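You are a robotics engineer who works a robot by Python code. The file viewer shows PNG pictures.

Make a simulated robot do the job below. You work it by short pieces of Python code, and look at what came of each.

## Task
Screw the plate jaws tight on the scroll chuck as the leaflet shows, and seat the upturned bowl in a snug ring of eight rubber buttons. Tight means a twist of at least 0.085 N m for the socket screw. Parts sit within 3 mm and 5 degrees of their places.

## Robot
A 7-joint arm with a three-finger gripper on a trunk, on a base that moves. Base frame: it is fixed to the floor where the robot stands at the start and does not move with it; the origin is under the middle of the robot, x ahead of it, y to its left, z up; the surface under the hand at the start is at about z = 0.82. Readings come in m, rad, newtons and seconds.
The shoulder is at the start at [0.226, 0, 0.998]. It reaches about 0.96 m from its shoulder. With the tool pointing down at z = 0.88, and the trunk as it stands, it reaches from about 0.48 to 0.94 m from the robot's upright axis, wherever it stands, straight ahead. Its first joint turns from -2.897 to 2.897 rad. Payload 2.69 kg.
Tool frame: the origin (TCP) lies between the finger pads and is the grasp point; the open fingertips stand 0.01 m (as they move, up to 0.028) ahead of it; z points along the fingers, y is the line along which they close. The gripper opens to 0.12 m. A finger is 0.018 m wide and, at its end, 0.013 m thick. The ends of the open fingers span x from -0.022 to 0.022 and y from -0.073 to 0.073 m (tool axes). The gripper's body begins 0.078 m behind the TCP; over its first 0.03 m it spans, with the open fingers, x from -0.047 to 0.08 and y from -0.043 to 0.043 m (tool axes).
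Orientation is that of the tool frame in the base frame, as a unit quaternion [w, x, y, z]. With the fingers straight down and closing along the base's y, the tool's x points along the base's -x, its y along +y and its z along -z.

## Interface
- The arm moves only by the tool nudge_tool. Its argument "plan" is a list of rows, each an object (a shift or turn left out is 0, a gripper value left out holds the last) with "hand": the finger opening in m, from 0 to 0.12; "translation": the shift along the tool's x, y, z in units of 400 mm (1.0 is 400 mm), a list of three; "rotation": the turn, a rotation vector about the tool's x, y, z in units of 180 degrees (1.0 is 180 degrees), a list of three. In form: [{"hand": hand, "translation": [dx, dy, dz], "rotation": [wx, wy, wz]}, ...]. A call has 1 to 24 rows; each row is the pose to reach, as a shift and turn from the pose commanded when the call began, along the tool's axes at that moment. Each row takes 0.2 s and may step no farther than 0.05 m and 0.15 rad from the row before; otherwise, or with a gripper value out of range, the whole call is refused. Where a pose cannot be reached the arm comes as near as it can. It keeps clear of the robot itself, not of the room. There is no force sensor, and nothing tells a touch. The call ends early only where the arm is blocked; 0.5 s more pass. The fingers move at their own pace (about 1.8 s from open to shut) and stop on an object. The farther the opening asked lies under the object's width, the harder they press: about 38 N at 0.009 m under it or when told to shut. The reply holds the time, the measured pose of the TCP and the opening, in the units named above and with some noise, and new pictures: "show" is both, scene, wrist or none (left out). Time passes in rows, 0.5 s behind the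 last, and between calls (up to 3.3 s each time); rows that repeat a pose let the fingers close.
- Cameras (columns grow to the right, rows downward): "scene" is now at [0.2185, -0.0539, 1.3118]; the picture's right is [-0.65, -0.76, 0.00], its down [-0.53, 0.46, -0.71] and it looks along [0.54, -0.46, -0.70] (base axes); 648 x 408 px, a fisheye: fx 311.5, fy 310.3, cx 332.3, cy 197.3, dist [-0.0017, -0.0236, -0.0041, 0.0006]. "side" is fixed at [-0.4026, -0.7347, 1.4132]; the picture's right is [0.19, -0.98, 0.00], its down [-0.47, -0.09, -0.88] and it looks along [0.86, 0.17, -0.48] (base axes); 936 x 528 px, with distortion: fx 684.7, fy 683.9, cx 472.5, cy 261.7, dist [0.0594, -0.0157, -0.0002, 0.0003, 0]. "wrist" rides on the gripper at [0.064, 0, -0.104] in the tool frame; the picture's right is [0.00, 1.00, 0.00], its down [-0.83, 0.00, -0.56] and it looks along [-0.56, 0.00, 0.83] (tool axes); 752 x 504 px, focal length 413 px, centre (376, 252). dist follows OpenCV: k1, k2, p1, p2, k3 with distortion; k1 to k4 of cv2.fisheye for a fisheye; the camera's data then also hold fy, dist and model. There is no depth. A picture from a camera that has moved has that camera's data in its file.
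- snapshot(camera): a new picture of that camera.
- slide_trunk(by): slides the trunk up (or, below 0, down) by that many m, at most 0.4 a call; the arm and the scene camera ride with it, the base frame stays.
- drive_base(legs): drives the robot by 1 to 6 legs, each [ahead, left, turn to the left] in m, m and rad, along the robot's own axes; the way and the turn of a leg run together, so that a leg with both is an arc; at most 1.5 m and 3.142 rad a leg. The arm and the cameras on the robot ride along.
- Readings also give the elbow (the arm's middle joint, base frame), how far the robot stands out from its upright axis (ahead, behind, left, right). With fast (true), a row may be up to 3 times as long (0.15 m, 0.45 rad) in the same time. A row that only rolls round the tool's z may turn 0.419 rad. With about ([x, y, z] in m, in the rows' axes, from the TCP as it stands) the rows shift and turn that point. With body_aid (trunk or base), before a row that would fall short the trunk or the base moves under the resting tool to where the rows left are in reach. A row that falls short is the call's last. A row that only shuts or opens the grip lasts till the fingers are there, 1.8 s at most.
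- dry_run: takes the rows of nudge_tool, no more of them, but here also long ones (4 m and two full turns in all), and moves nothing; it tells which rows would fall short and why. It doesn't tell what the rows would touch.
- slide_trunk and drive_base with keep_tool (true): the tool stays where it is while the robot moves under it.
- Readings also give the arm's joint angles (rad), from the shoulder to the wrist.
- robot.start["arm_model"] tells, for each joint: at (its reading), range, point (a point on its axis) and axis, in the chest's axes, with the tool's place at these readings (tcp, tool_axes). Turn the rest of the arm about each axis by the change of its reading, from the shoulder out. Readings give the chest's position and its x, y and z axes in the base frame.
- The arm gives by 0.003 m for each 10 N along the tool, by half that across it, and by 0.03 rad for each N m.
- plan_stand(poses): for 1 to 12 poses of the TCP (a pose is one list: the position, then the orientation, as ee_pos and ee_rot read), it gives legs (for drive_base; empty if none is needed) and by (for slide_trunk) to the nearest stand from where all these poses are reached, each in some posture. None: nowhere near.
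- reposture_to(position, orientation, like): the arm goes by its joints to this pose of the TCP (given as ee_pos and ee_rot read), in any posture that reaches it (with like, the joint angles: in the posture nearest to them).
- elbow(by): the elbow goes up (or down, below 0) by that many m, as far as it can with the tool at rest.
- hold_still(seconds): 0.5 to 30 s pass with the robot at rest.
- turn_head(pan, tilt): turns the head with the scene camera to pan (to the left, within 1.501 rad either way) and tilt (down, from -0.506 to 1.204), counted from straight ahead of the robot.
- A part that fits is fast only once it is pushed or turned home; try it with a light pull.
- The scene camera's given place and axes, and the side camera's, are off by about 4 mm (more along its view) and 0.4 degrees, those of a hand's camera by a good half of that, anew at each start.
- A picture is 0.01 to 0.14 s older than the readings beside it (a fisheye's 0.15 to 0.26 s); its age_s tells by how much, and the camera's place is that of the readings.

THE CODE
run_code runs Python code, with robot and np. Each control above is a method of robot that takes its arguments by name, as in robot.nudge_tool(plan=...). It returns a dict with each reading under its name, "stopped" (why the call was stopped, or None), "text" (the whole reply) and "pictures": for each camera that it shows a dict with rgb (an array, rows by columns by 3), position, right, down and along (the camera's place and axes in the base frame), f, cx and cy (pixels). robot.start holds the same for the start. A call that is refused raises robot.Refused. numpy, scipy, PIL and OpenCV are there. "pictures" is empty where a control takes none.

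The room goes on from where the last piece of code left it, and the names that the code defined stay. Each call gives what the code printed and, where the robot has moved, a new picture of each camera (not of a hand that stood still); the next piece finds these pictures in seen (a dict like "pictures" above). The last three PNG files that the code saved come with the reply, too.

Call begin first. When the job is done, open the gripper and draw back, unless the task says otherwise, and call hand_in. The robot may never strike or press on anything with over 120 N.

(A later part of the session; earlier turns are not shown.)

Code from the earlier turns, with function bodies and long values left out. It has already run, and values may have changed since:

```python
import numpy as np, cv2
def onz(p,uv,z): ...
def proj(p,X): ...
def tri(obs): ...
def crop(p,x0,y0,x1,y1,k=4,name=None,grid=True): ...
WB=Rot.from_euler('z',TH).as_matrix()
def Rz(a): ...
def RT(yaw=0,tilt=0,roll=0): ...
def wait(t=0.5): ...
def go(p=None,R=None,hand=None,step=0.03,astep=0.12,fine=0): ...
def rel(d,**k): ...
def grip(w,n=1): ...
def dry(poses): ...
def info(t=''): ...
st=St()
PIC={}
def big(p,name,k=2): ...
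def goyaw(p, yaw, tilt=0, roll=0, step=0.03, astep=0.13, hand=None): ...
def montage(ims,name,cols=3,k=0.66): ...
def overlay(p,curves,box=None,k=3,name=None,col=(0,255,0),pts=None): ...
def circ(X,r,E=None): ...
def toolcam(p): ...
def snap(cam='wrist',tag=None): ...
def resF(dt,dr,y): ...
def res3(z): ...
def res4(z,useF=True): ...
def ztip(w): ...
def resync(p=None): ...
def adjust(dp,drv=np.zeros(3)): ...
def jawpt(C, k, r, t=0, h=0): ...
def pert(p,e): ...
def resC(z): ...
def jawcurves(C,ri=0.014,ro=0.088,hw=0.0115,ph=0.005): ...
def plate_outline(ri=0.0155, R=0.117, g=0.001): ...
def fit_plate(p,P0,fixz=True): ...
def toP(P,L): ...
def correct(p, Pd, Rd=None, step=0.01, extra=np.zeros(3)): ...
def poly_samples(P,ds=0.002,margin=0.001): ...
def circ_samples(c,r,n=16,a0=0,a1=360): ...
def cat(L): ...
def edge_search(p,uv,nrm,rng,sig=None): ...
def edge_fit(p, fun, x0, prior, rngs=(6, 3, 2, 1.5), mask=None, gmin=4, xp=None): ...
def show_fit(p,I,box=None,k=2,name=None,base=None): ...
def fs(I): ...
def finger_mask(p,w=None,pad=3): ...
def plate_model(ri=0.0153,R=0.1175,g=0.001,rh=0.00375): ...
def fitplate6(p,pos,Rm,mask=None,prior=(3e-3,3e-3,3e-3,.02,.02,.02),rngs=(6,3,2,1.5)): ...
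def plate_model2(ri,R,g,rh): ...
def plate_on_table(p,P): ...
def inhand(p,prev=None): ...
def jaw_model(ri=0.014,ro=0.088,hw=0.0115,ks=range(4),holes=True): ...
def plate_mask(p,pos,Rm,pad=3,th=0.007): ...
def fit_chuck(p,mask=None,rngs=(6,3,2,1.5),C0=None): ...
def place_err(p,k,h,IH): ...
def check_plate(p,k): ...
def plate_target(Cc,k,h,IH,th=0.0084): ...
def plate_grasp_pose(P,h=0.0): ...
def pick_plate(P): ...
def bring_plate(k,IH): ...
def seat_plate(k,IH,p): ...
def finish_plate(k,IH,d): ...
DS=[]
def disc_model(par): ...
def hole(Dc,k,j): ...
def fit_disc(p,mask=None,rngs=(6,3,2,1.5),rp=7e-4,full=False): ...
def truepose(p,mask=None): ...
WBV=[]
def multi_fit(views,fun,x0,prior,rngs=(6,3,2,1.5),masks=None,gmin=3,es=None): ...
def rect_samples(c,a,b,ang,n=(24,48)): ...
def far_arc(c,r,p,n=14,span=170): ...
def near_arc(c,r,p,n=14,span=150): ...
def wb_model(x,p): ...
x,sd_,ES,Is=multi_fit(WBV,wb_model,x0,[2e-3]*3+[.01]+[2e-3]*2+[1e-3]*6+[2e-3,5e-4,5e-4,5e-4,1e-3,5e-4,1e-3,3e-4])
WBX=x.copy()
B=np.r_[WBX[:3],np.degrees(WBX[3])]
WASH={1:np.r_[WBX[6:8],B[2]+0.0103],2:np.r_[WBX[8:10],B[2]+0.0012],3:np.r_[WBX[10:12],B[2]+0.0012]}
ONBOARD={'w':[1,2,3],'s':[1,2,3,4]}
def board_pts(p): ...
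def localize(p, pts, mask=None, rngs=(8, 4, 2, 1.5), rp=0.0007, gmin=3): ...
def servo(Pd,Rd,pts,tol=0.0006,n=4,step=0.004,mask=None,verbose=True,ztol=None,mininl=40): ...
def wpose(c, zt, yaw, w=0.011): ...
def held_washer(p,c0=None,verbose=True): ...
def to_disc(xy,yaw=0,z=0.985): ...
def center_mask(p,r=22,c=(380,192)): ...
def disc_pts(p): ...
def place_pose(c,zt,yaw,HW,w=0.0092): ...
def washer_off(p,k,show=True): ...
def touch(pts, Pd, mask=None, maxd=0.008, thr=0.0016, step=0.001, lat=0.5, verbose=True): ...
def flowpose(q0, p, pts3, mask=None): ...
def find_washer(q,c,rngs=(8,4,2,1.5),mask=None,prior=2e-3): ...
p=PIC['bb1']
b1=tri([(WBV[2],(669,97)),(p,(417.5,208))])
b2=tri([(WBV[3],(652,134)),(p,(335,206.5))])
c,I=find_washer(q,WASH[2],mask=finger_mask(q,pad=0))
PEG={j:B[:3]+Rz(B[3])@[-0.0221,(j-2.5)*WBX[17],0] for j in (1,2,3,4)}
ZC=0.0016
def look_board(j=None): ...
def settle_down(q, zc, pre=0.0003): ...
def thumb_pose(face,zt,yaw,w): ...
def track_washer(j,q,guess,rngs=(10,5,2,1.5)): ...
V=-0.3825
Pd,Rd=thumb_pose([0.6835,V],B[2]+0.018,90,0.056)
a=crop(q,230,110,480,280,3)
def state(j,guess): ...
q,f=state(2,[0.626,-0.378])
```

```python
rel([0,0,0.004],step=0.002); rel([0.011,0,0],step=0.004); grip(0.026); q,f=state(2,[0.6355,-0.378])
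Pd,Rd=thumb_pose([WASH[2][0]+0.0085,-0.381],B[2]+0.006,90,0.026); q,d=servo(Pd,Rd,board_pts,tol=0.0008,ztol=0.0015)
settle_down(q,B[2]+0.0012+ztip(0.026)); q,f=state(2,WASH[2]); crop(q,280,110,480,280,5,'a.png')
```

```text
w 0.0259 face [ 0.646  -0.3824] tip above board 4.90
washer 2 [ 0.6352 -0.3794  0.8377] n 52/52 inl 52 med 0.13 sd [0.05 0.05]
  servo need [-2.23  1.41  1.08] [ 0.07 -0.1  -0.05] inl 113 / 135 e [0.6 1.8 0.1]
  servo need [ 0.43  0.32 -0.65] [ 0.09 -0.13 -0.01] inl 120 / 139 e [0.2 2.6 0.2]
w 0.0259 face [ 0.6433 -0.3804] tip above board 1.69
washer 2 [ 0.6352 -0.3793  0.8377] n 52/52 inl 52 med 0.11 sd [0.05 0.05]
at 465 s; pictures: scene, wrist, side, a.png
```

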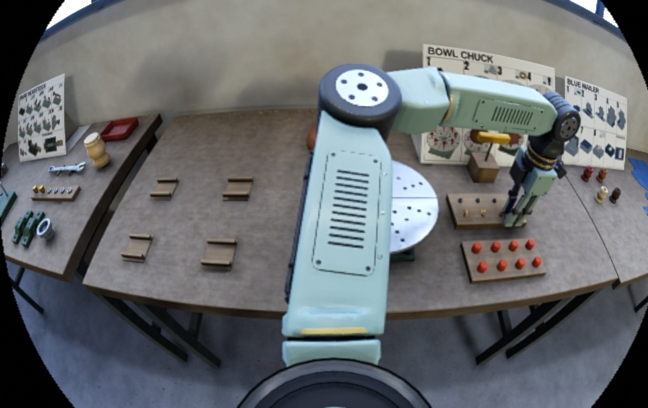

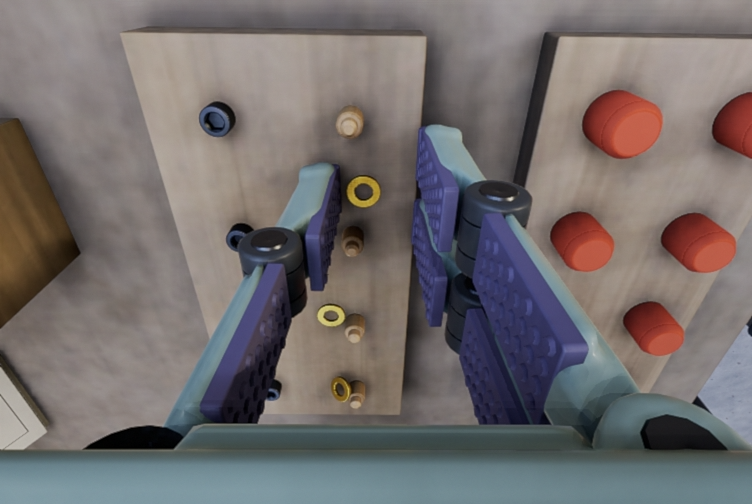

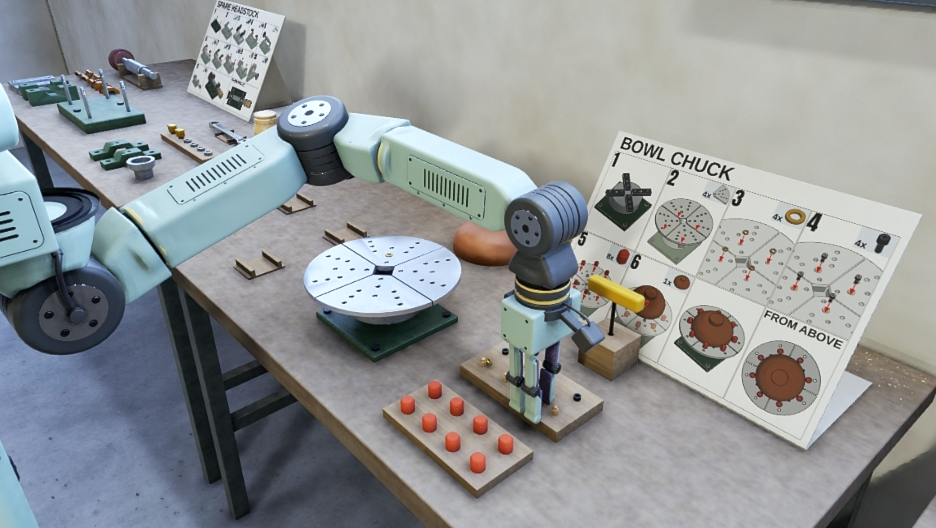

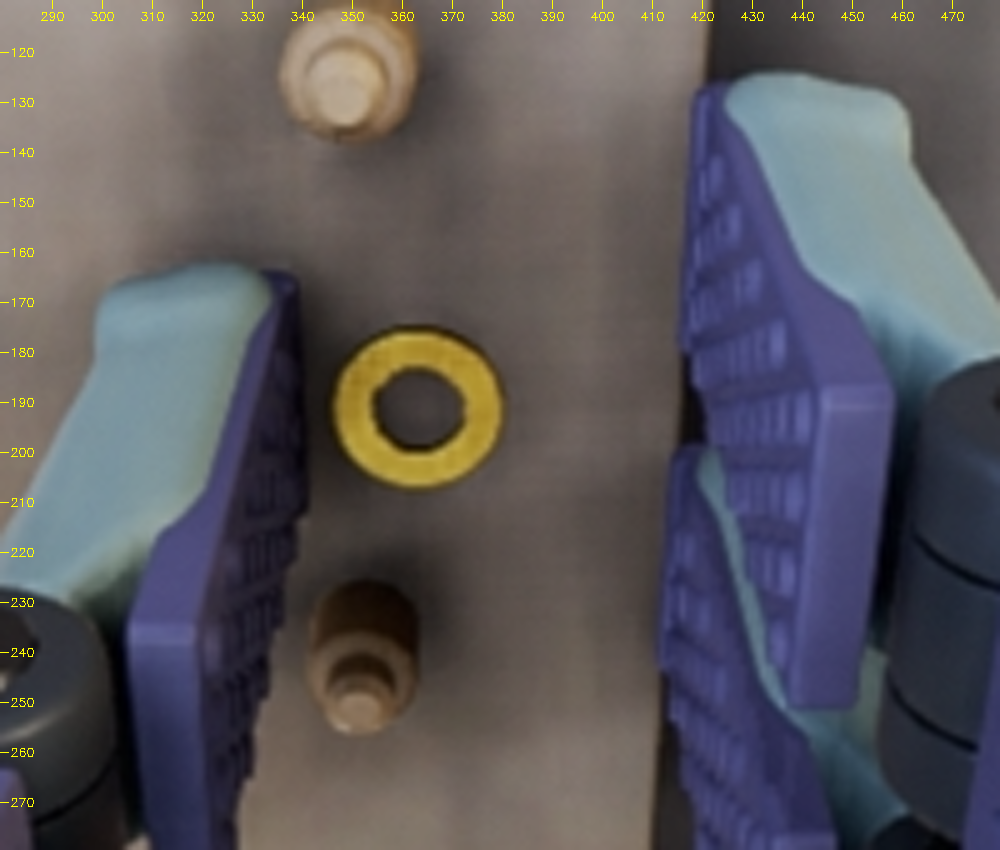

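```python
def edge_u(v): return B[0]-WBX[4]-np.radians(B[3])*(v-B[1])
rel([-0.010,0,0],step=0.002); q,f=state(2,[0.6275,-0.379])
for i in range(3):
    rem=WASH[2][0]-(edge_u(WASH[2][1])+0.0024); print('rem',rem)
    if rem<0.0006 or f[0]-WASH[2][0]<0.0045: break
    rel([-(rem-0.002 if rem>0.004 else min(rem,0.0015)),0,0],step=0.001); q,f=state(2,[f[0]-0.0055-min(rem,0.006),-0.379])
print(WASH[2][0]-edge_u(WASH[2][1]))
crop(q,280,110,480,280,5,'a.png')
```

```text
w 0.0259 face [ 0.6336 -0.3799] tip above board 1.86
washer 2 [ 0.6282 -0.3792  0.8377] n 46/46 inl 46 med 0.17 sd [0.06 0.05]
rem 0.00953539305654405
w 0.0259 face [ 0.6266 -0.3802] tip above board 1.39
washer 2 [ 0.6211 -0.3795  0.8377] n 47/47 inl 47 med 0.15 sd [0.05 0.05]
rem 0.0024108484477278758
w 0.0259 face [ 0.6242 -0.3802] tip above board 1.51
washer 2 [ 0.6187 -0.3795  0.8377] n 47/47 inl 47 med 0.24 sd [0.06 0.05]
rem -2.0433885281279096e-05
0.0023795661147186786
at 470 s; pictures: scene, wrist, side, a.png
```

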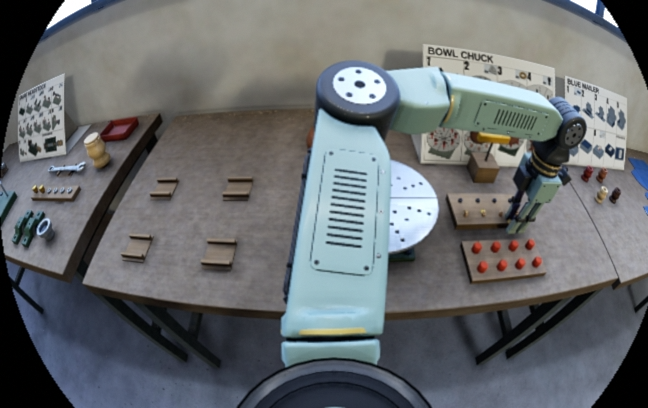

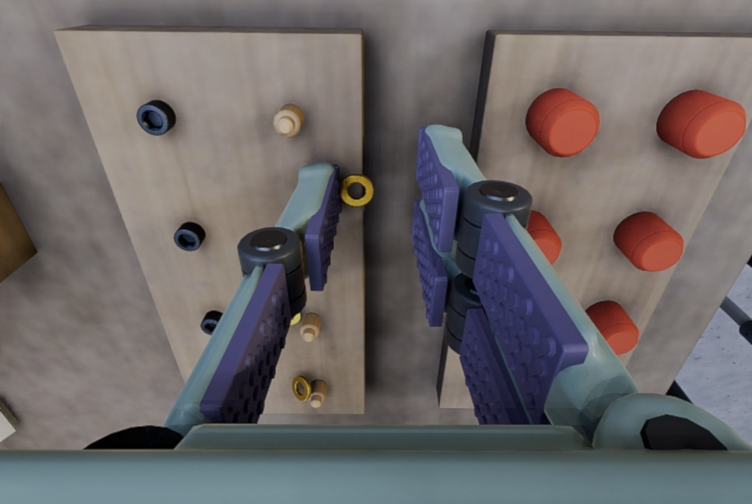

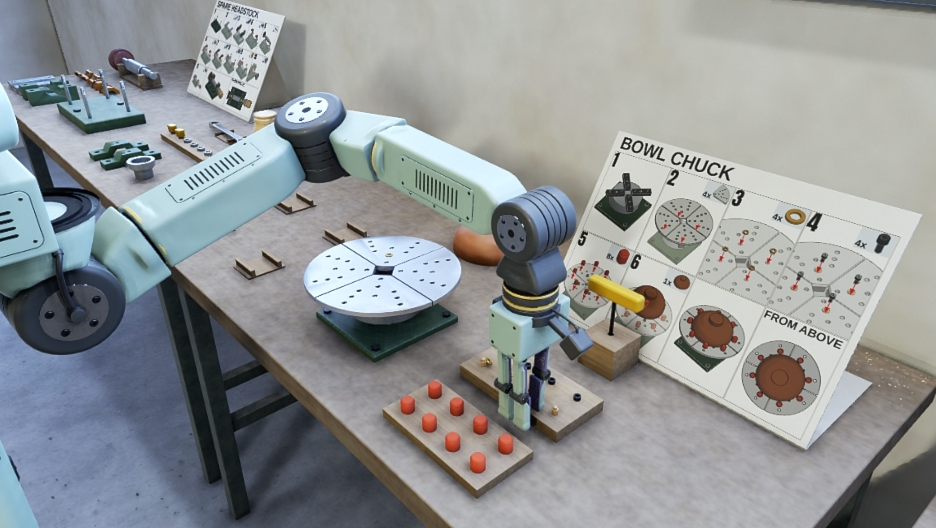

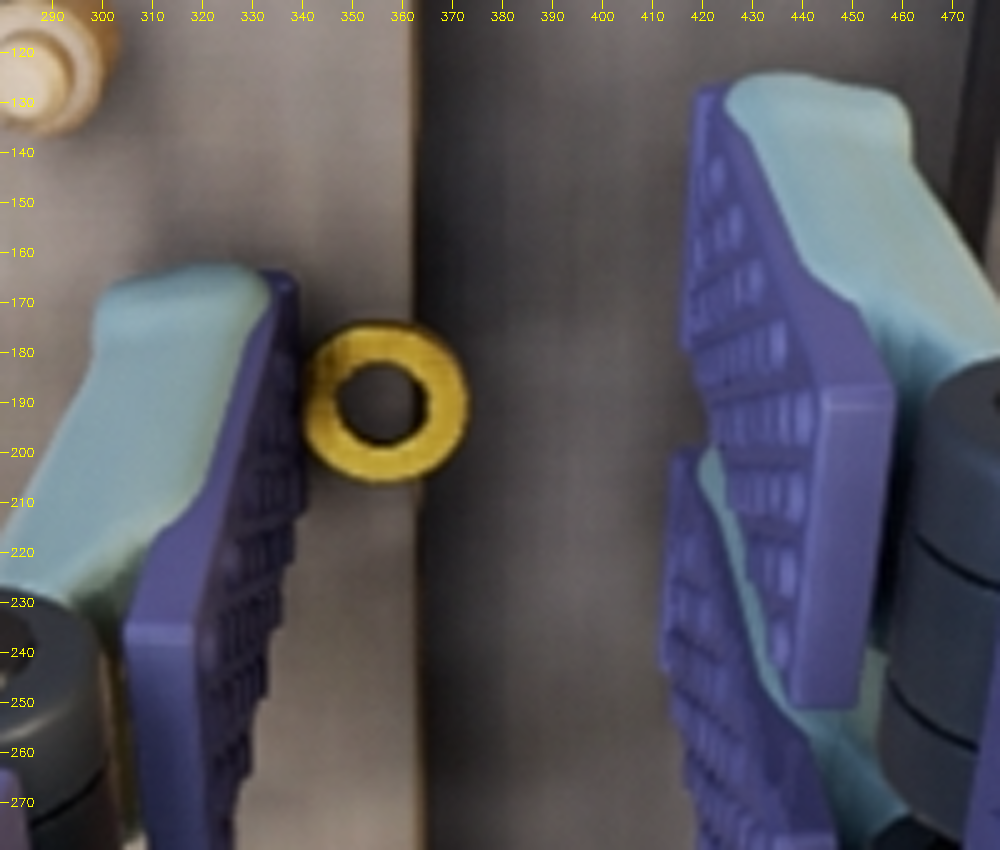

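```python
def rolled_pose(c,h,rho=22,push=0.0004,yaw=90):
    # tool pose so that, shut on the washer, the thumb's pad corner is h above the board
    R=RT(yaw,0,rho); a=Rz(yaw)@[0,1,0]; Tc=np.array([c[0],c[1],B[2]+h])-a*(0.006+0.0011*np.tan(np.radians(rho))-push)
    return Tc-R@[0.0003,-0.0051,ztip(0.0097)],R
rel([0.002,0,0.001],step=0.001); rel([0,0,0.015],step=0.005); q,f=state(2,WASH[2]); grip(0.015)
Pd,Rd=rolled_pose(WASH[2],0.018); print(dry([(Pd,Rd),rolled_pose(WASH[2],0)]))
goyaw(Pd,90,0,22,step=0.005,astep=0.08); info(); print(WB@np.array(st.r['elbow']))
q,d=servo(Pd,Rd,board_pts,tol=0.0008,ztol=0.002)
Pd,Rd=rolled_pose(WASH[2],0.005); q,d=servo(Pd,Rd,board_pts,tol=0.0006,ztol=0.001)
crop(q,280,110,480,280,5,'a.png'); crop(snap('side'),440,330,600,450,7,'b.png')
```

```text
w 0.0258 face [ 0.6256 -0.3796] tip above board 16.10
washer 2 [ 0.6187 -0.3795  0.8377] n 52/52 inl 52 med 0.16 sd [0.05 0.05]
every row is in reach
 p [ 0.6094 -0.3788  0.8776] err(mm) [-0.77  0.44  0.55] yaw 89.96 z [ 0.3739  0.0022 -0.9275] rerr [0.13 0.04 0.01] w 0.0148 q [-0.03   1.895  1.56   1.838  1.628  1.583 -0.232]
[ 0.5672 -0.022   1.1112]
  servo need [ 0.61 -0.53  0.5 ] [-0.04 -0.09 -0.03] inl 142 / 150 e [ 0.6  1.1 -0.8]
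  servo need [  0.62  -0.52 -12.56] [-0.04 -0.1  -0.03] inl 141 / 150 e [ 0.6  1.1 -0.7]
  servo need [-0.73  0.86  1.24] [-0.04 -0.    0.03] inl 153 / 166 e [1.2 2.  0.3]
  servo need [ 0.29 -0.49 -0.44] [ 0.02 -0.07 -0.  ] inl 155 / 164 e [ 0.9  1.1 -0.1]
at 479 s; pictures: scene, wrist, side, a.png, b.png
```

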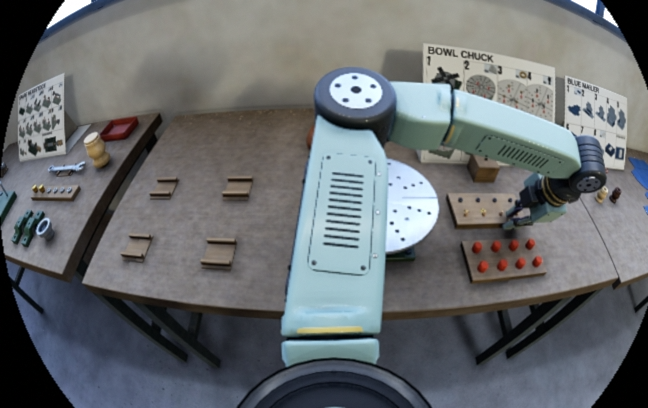

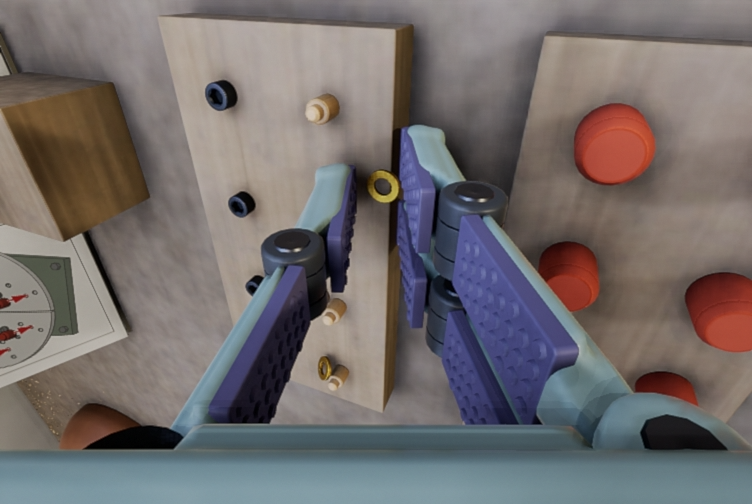

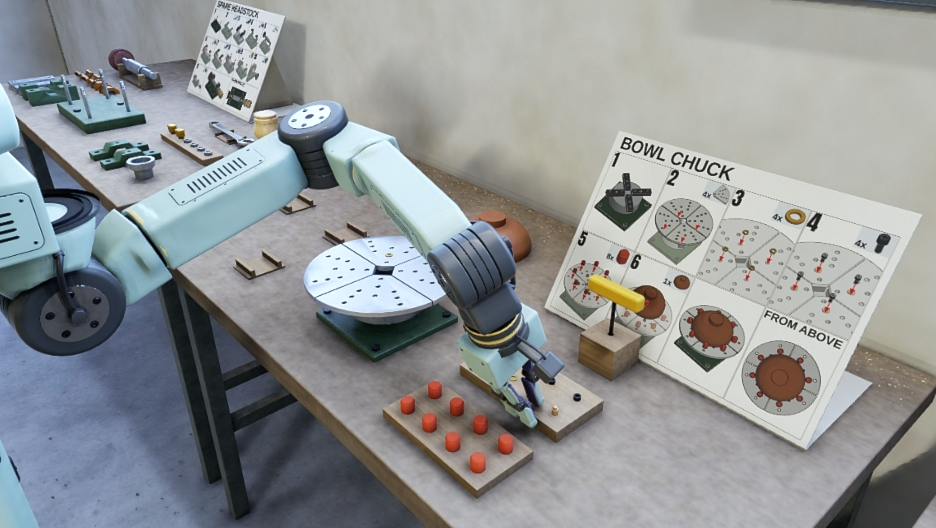

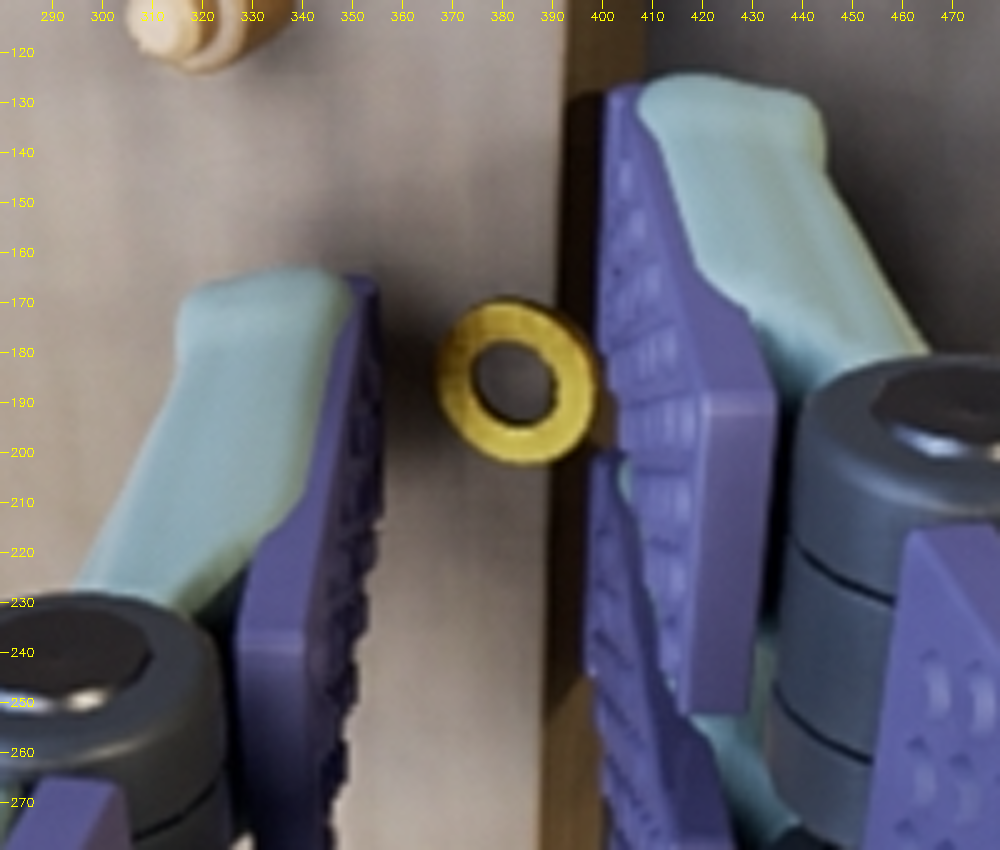

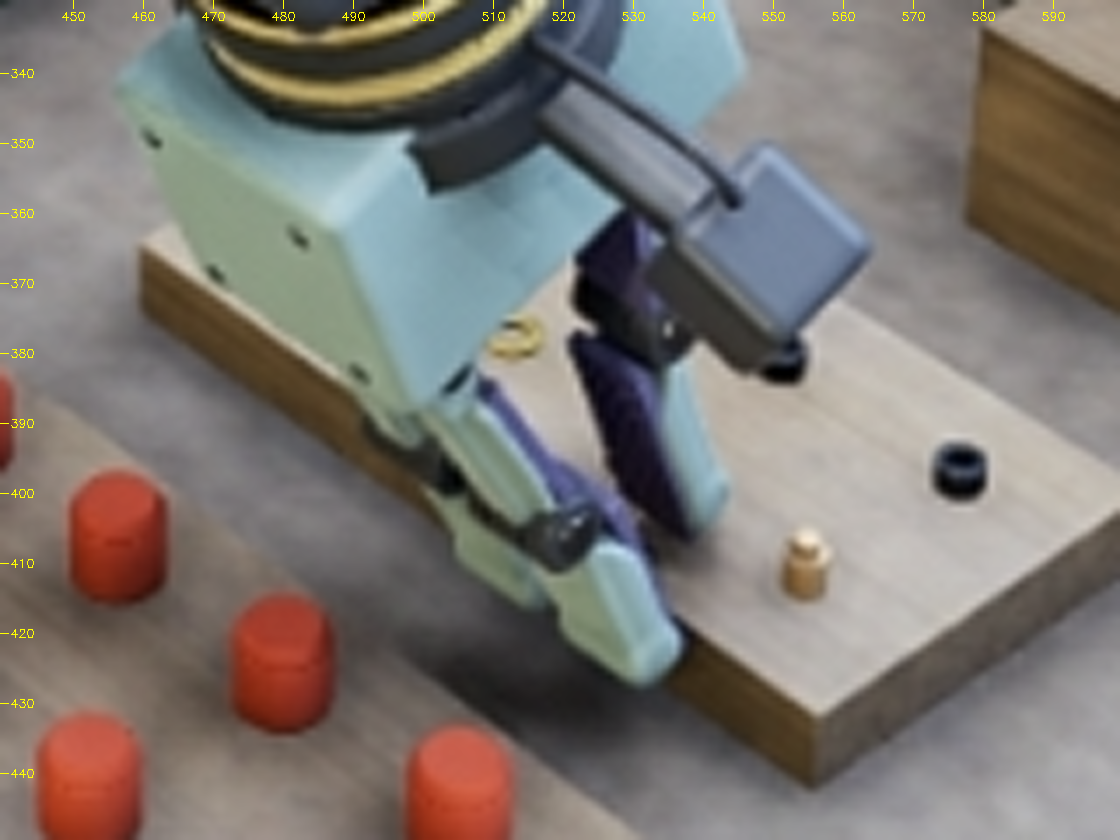

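```python
Pd,Rd=rolled_pose(WASH[2],0)
rel([0,0,-0.002])
q,lag=touch(board_pts,Pd,maxd=0.006,thr=0.0013); print(lag); track_washer(2,q,WASH[2])
crop(q,320,130,440,240,7,'a.png')
```

```text
touch cmd 1.0 real 1.26 lag -0.26 [-0.26  0.48  2.97] 154
  touch cmd 2.0 real 2.25 lag -0.25 [-0.29  0.44  1.98] 153
  touch cmd 3.0 real 2.35 lag 0.65 [-0.3  -0.51  1.87] 154
  touch cmd 4.0 real 3.70 lag 0.30 [-0.25 -0.57  0.53] 156
  touch cmd 5.0 real 3.81 lag 1.19 [ 0.1  -0.21  0.41] 150
  touch cmd 6.0 real 3.80 lag 2.20 [-0.18 -0.12  0.42] 149
0.0022002654347107464
washer 2 [ 0.6189 -0.3795  0.8377] n 52/52 inl 51 med 0.25 sd [0.05 0.05]
at 486 s; pictures: scene, wrist, side, a.png
```

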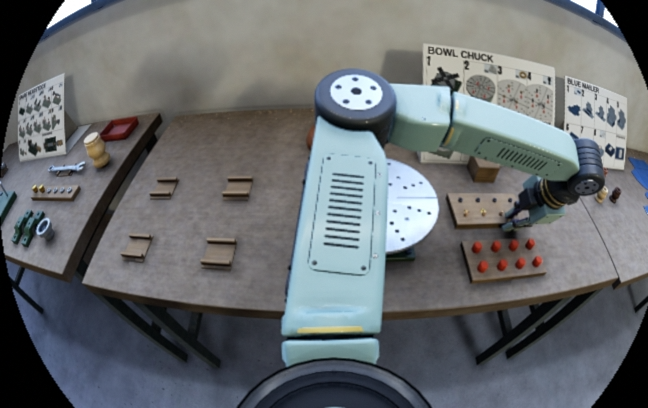

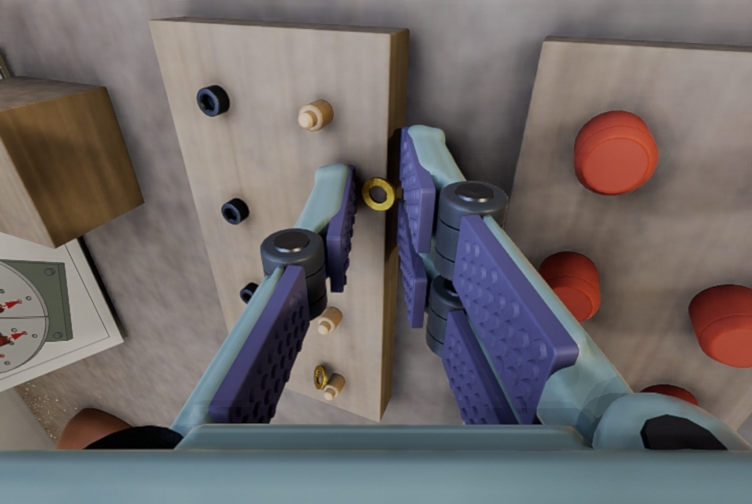

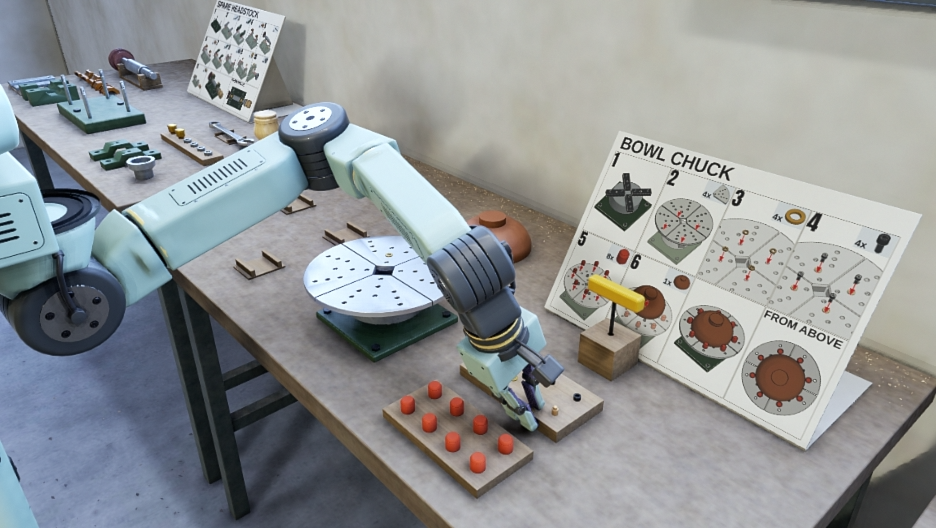

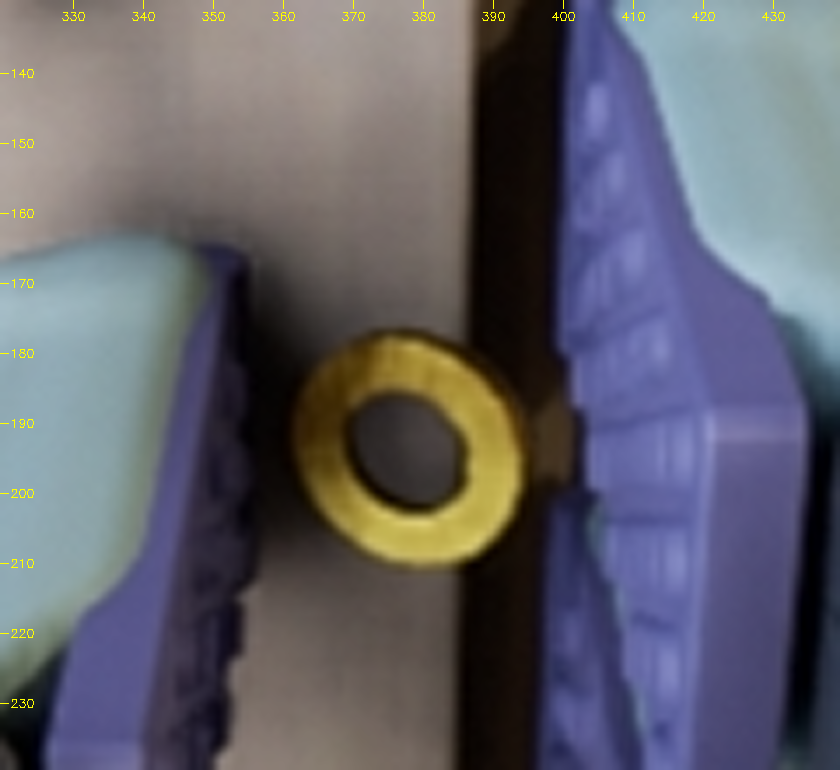

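```python
rel([0,0,0.001]); wait(); grip(0.0078,2); wait(); q=look_board(); print(st.w,(q['TP']-Pd)*1e3); ims=[crop(q,340,150,420,230,6)]
for i in range(3):
    rel([0,0,0.002],step=0.001); q=look_board(); print(st.w,(q['TP']-Pd)*1e3); ims.append(crop(q,340,150,420,230,6))
montage(ims,'a.png',4,0.8)
```

```text
0.0073 [-0.3511  1.3604  1.8322]
0.0069 [-0.7103  1.3578  2.0828]
0.0069 [-0.9977  1.2563  3.0674]
0.0069 [-0.8374  2.2573  5.3378]
at 492 s; pictures: scene, wrist, side, a.png
```

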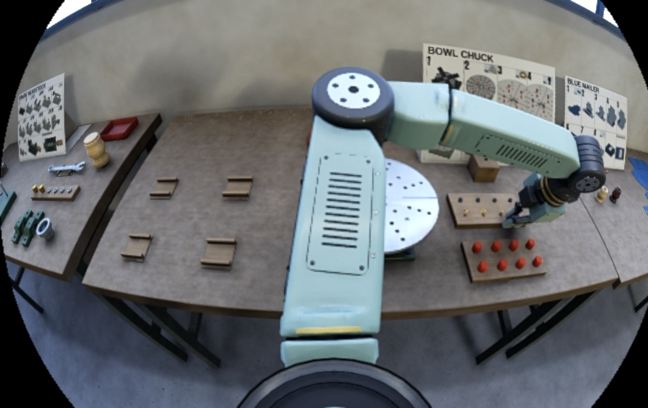

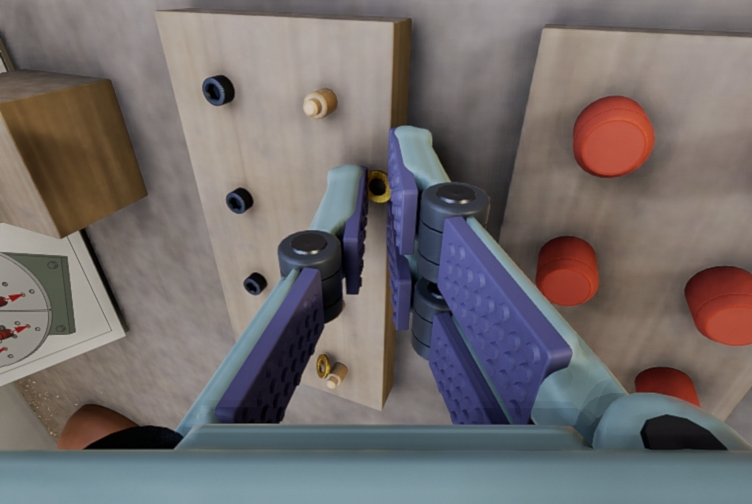

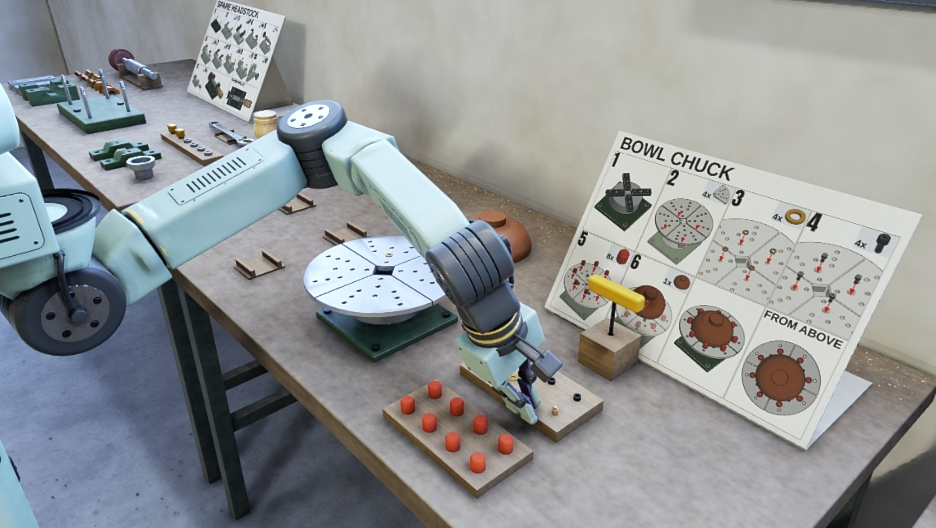

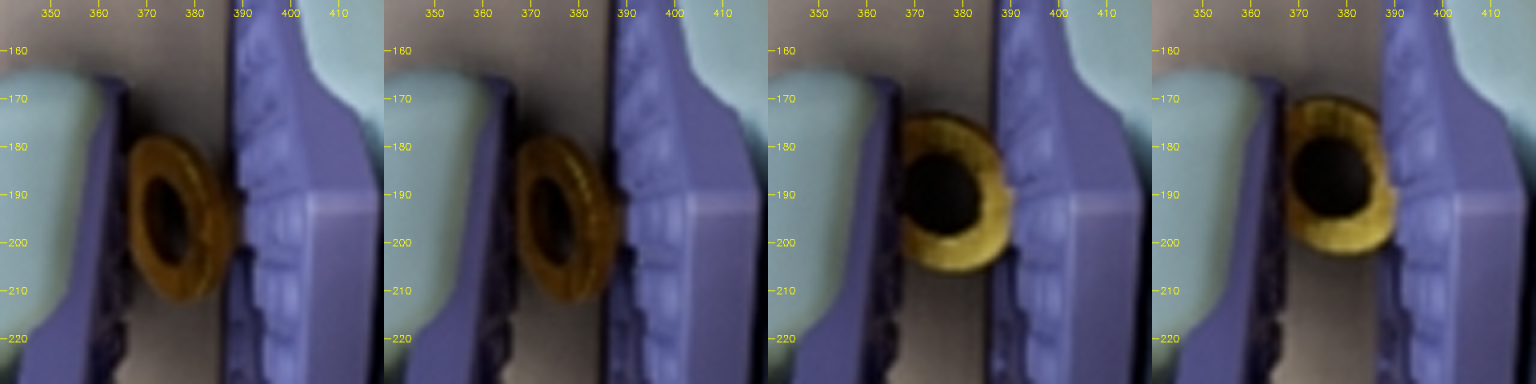

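```python
rel([0,0,0.012],step=0.003); grip(0.03); goyaw(st.cp+[0.01,0,0.01],90,0,0,step=0.005,astep=0.08)
q,f=state(2,[0.619,-0.3795]); print(WASH[2][0]-edge_u(WASH[2][1])); track_washer(3,q,WASH[3])
crop(q,280,110,480,280,5,'a.png')
CORNER=B[:3]+Rz(B[3])@[-WBX[4],-WBX[5],0]; print(CORNER)
```

```text
w 0.0295 face [ 0.6355 -0.3788] tip above board 22.87
washer 2 [ 0.62   -0.3775  0.8377] n 52/52 inl 47 med 0.18 sd [0.06 0.06]
0.003682655099315868
washer 3 [ 0.6485 -0.3173  0.8377] n 8/9 inl 6 med 0.32 sd [0.18 0.33]
[ 0.6161 -0.4285  0.8365]
at 496 s; pictures: scene, wrist, side, a.png
```

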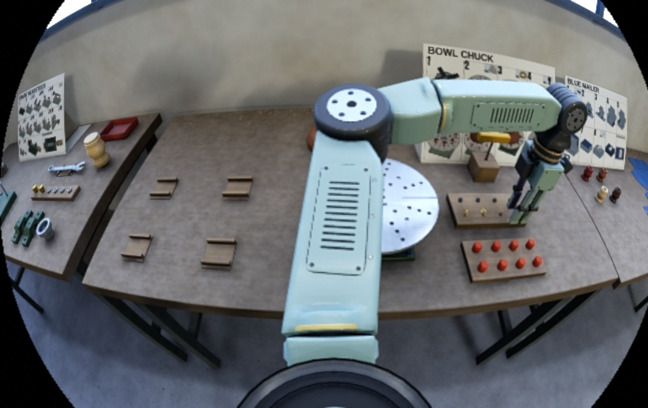

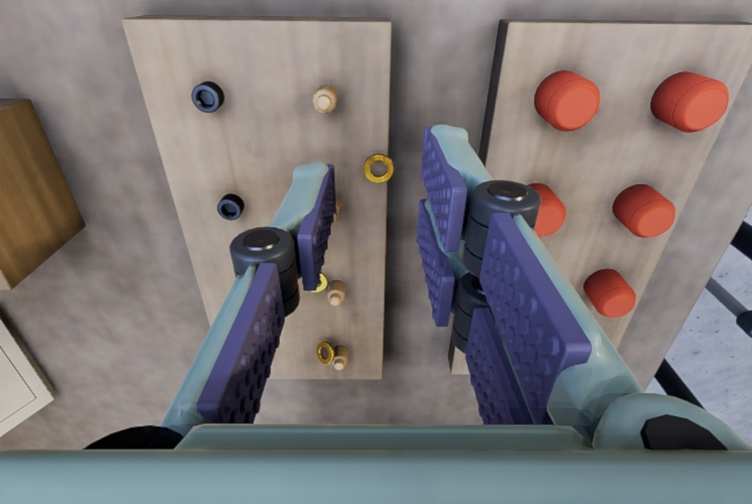

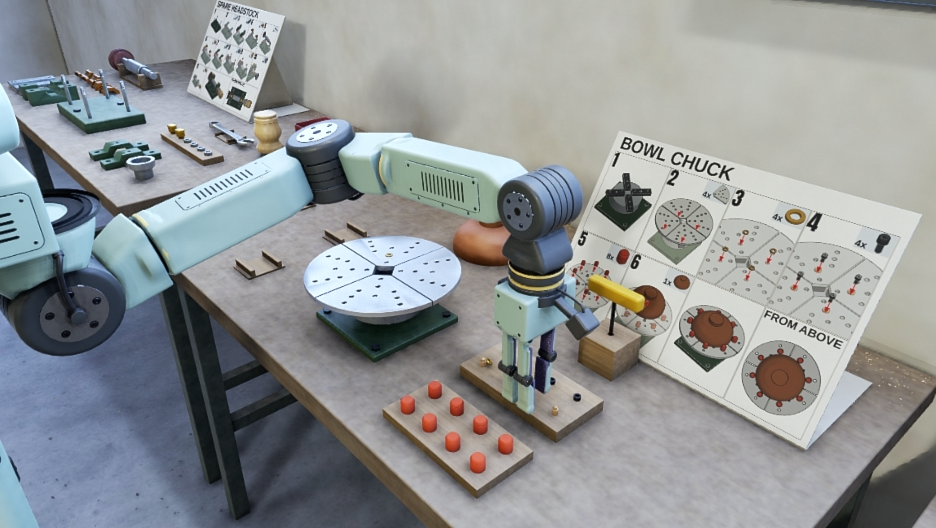

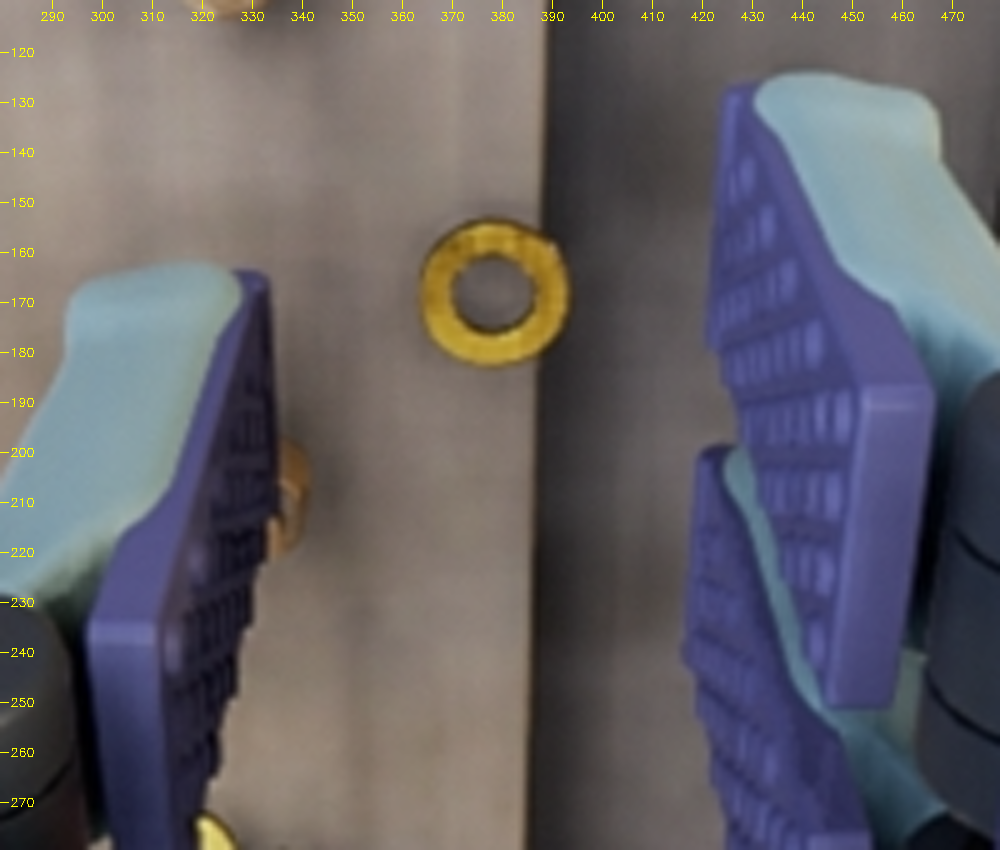

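```python
def push_setup(j,tgt,w,gap=0.0025,side=0.0,hover=0.018,yaw0=180):
    c=WASH[j]; d=np.r_[np.array(tgt)[:2]-c[:2],0]; d/=np.linalg.norm(d); yaw=np.degrees(np.arctan2(-d[0],d[1])); yaw+=360*round((yaw0-yaw)/360)
    face=c-d*(0.006+gap)+RT(yaw)@[side,0,0]
    Pd,Rd=thumb_pose(face,B[2]+hover,yaw,w); goyaw(Pd,yaw,0,0,step=0.01,hand=w); grip(w); q,e=servo(Pd,Rd,board_pts,tol=0.0008,ztol=0.002)
    rel([0,0,-(hover-0.006)],step=0.004); q=look_board(); settle_down(q,B[2]+0.0012+ztip(w),pre=0.0005)
    q,f=state(j,WASH[j]); return d,q,f
def push_by(j,d,s,step=0.002):
    g=WASH[j]+d*max(0,s-max(0,(WASH[j]-np.r_[LASTF[0][:2],WASH[j][2]])@d-0.0055)); rel(d*s,step=step); q,f=state(j,g); LASTF[0]=f; return q,f
def corner_off(j): return (Rz(-B[3])@(WASH[j]-CORNER))[:2]*1e3
TGT=CORNER+Rz(B[3])@[0.0024,0.0024,0]
d,q,f=push_setup(2,TGT,0.056,side=0.002); LASTF=[f]; print(d,corner_off(2))
for s in (0.010,0.015,0.015):
    q,f=push_by(2,d,s); print(corner_off(2))
    if np.linalg.norm((WASH[2]-f)[:2]@d[:2])<0.0045 or corner_off(2)[0]<2.0: break
big(q,'a.png')
```

```text
servo need [ 0.23 -0.24  0.08] [-0.1  -0.17 -0.12] inl 75 / 87 e [0.3 1.3 0.8]
w 0.0555 face [ 0.6222 -0.3693] tip above board 2.06
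washer 2 [ 0.6197 -0.3777  0.8377] n 52/52 inl 48 med 0.31 sd [0.06 0.06]
[-0.031  -0.9995  0.    ] [ 3.3447 50.8573]
w 0.056 face [ 0.6225 -0.3785] tip above board 1.89
washer 2 [ 0.6205 -0.3837  0.8377] n 45/49 inl 40 med 0.45 sd [0.07 0.07]
[ 4.2253 44.8379]
w 0.0559 face [ 0.6214 -0.3933] tip above board 2.16
washer 2 [ 0.6197 -0.3976  0.8377] n 45/45 inl 39 med 0.25 sd [0.06 0.07]
[ 3.4765 30.8974]
at 508 s; pictures: scene, wrist, side, a.png
```

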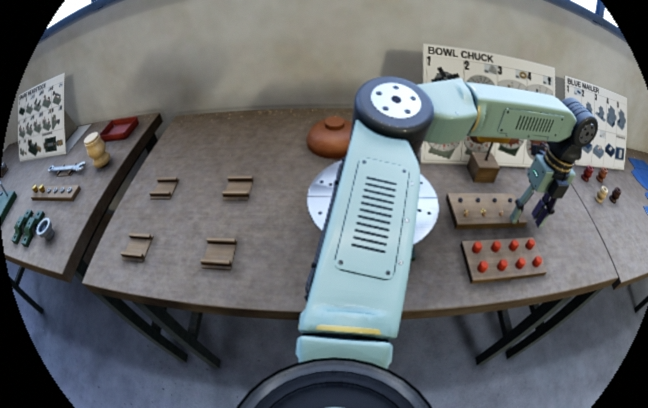

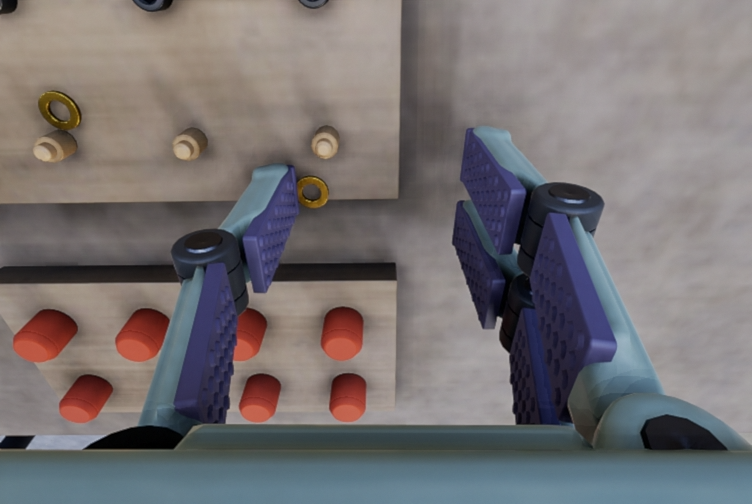

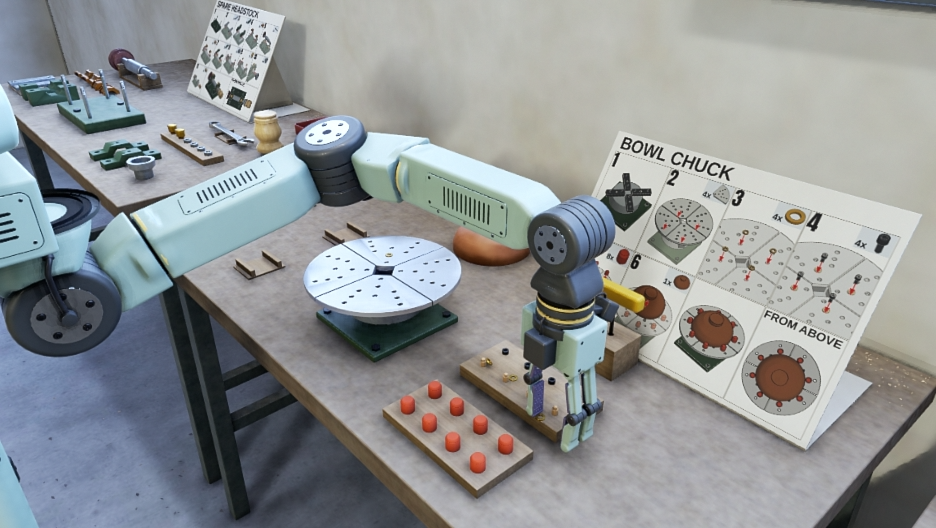

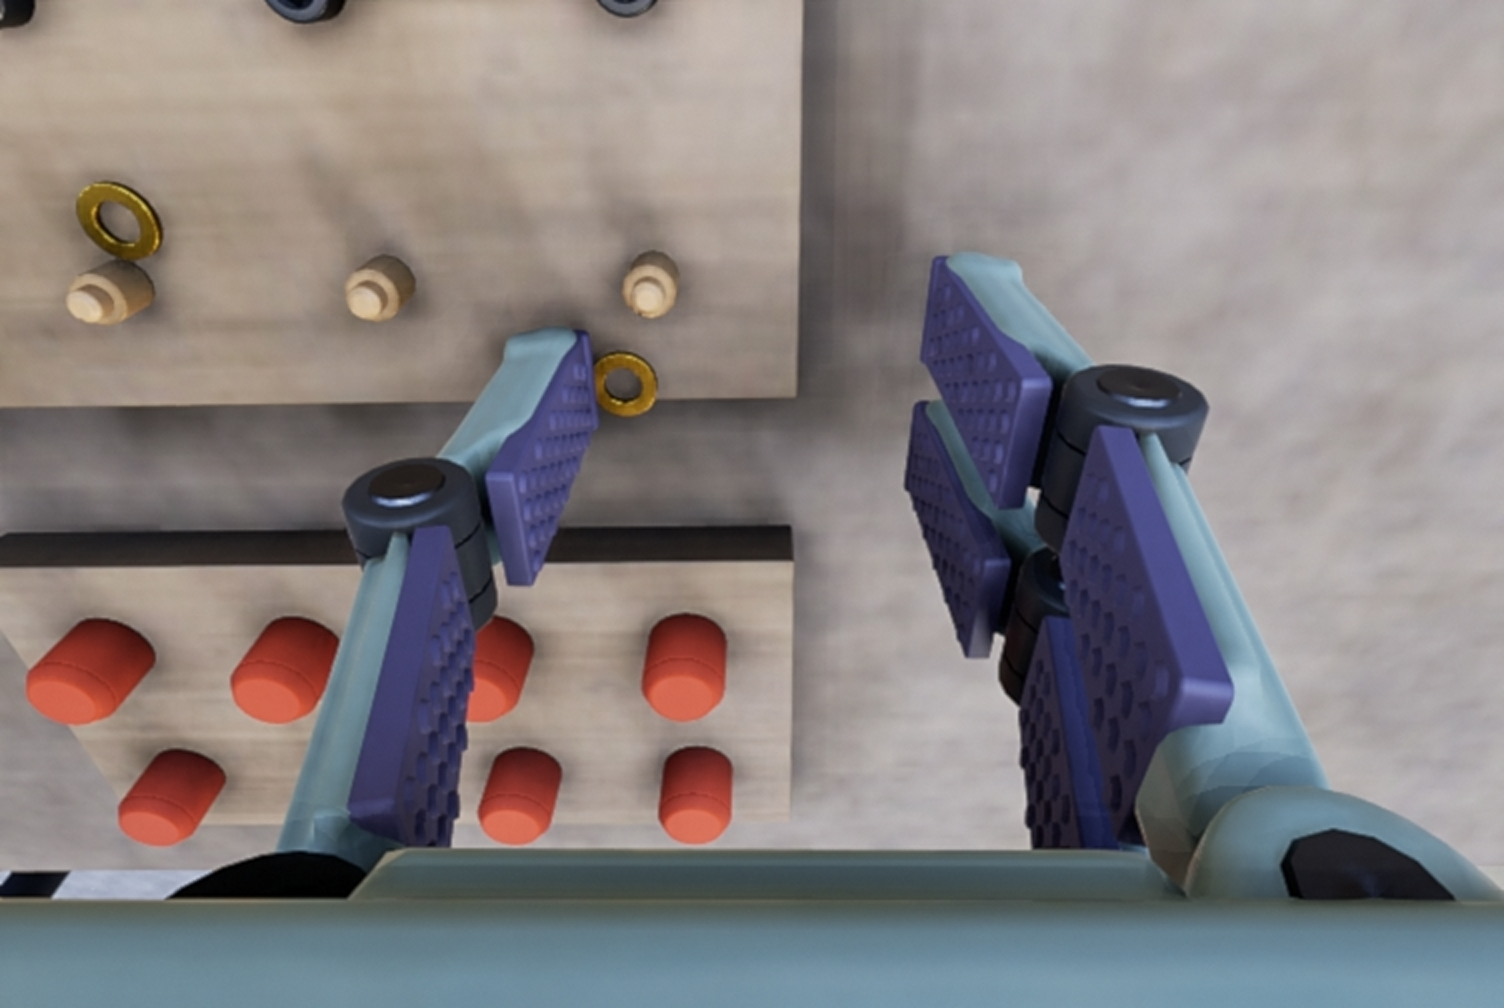

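```python
q_now=snap()
def bb_model(x,p):
    c=x[:3];R=Rz(np.degrees(x[3]));L=[rect_samples(c,x[4],x[5],np.degrees(x[3]))]
    for i in (0,1):
        for j in range(4):
            s=c+R@[(i-.5)*x[6],(j-1.5)*x[7],0]; L+=[far_arc(s+[0,0,x[8]],x[9],p,10,120),near_arc(s,x[10],p,10,120)]
    return cat(L)
VB=[PIC['bb1'],q_now,q,DS[-1],WBV[3],WBV[2],WBV[4]]
VB=[PIC['bb1'],q_now,DS[-1],WBV[3],WBV[2],WBV[4]]
x0=np.r_[0.532,-0.339,0.834,-0.005,0.0445,0.0895,0.044,0.044,0.018,0.0085,0.0085]
x,sd_,es,Is=multi_fit(VB,bb_model,x0,[3e-3]*3+[.01]+[2e-3]*2+[2e-3,1e-3,3e-3,1e-3,1e-3],rngs=(10,6,3,2,1.5))
print(np.round(x*1e3,2),np.round(sd_*1e3,2));print(np.round(es*1e3,2));print([np.round(np.median(abs(I['r'])),2) for I in Is])
show_fit(VB[0],Is[0],(170,50,590,260),3,'a.png'); show_fit(VB[1],Is[1],(0,240,420,430),3,'b.png'); BBX=x.copy()
```

```text
[ 531.19 -339.28  831.92   -5.85   45.02   90.06   44.14   44.11   14.91    8.71    8.72] [0.24 0.22 0.37 0.51 0.08 0.15 0.09 0.08 0.14 0.07 0.04]
[[-0.45 -0.85 -0.13 -0.23  0.18  0.44]
 [-0.57  1.01 -0.19  0.33 -0.2  -0.08]
 [ 0.54  0.29 -0.13  0.3  -0.21  0.26]
 [-0.24 -0.48 -0.1  -0.41  0.07 -0.37]
 [ 0.57  0.15  0.34  0.12 -0.09 -0.13]
 [ 0.17 -0.11  0.27 -0.06 -0.02 -0.03]]
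[np.float64(0.1), np.float64(0.25), np.float64(0.16), np.float64(0.11), np.float64(0.08), np.float64(0.08)]
at 508 s; pictures: a.png, b.png
```

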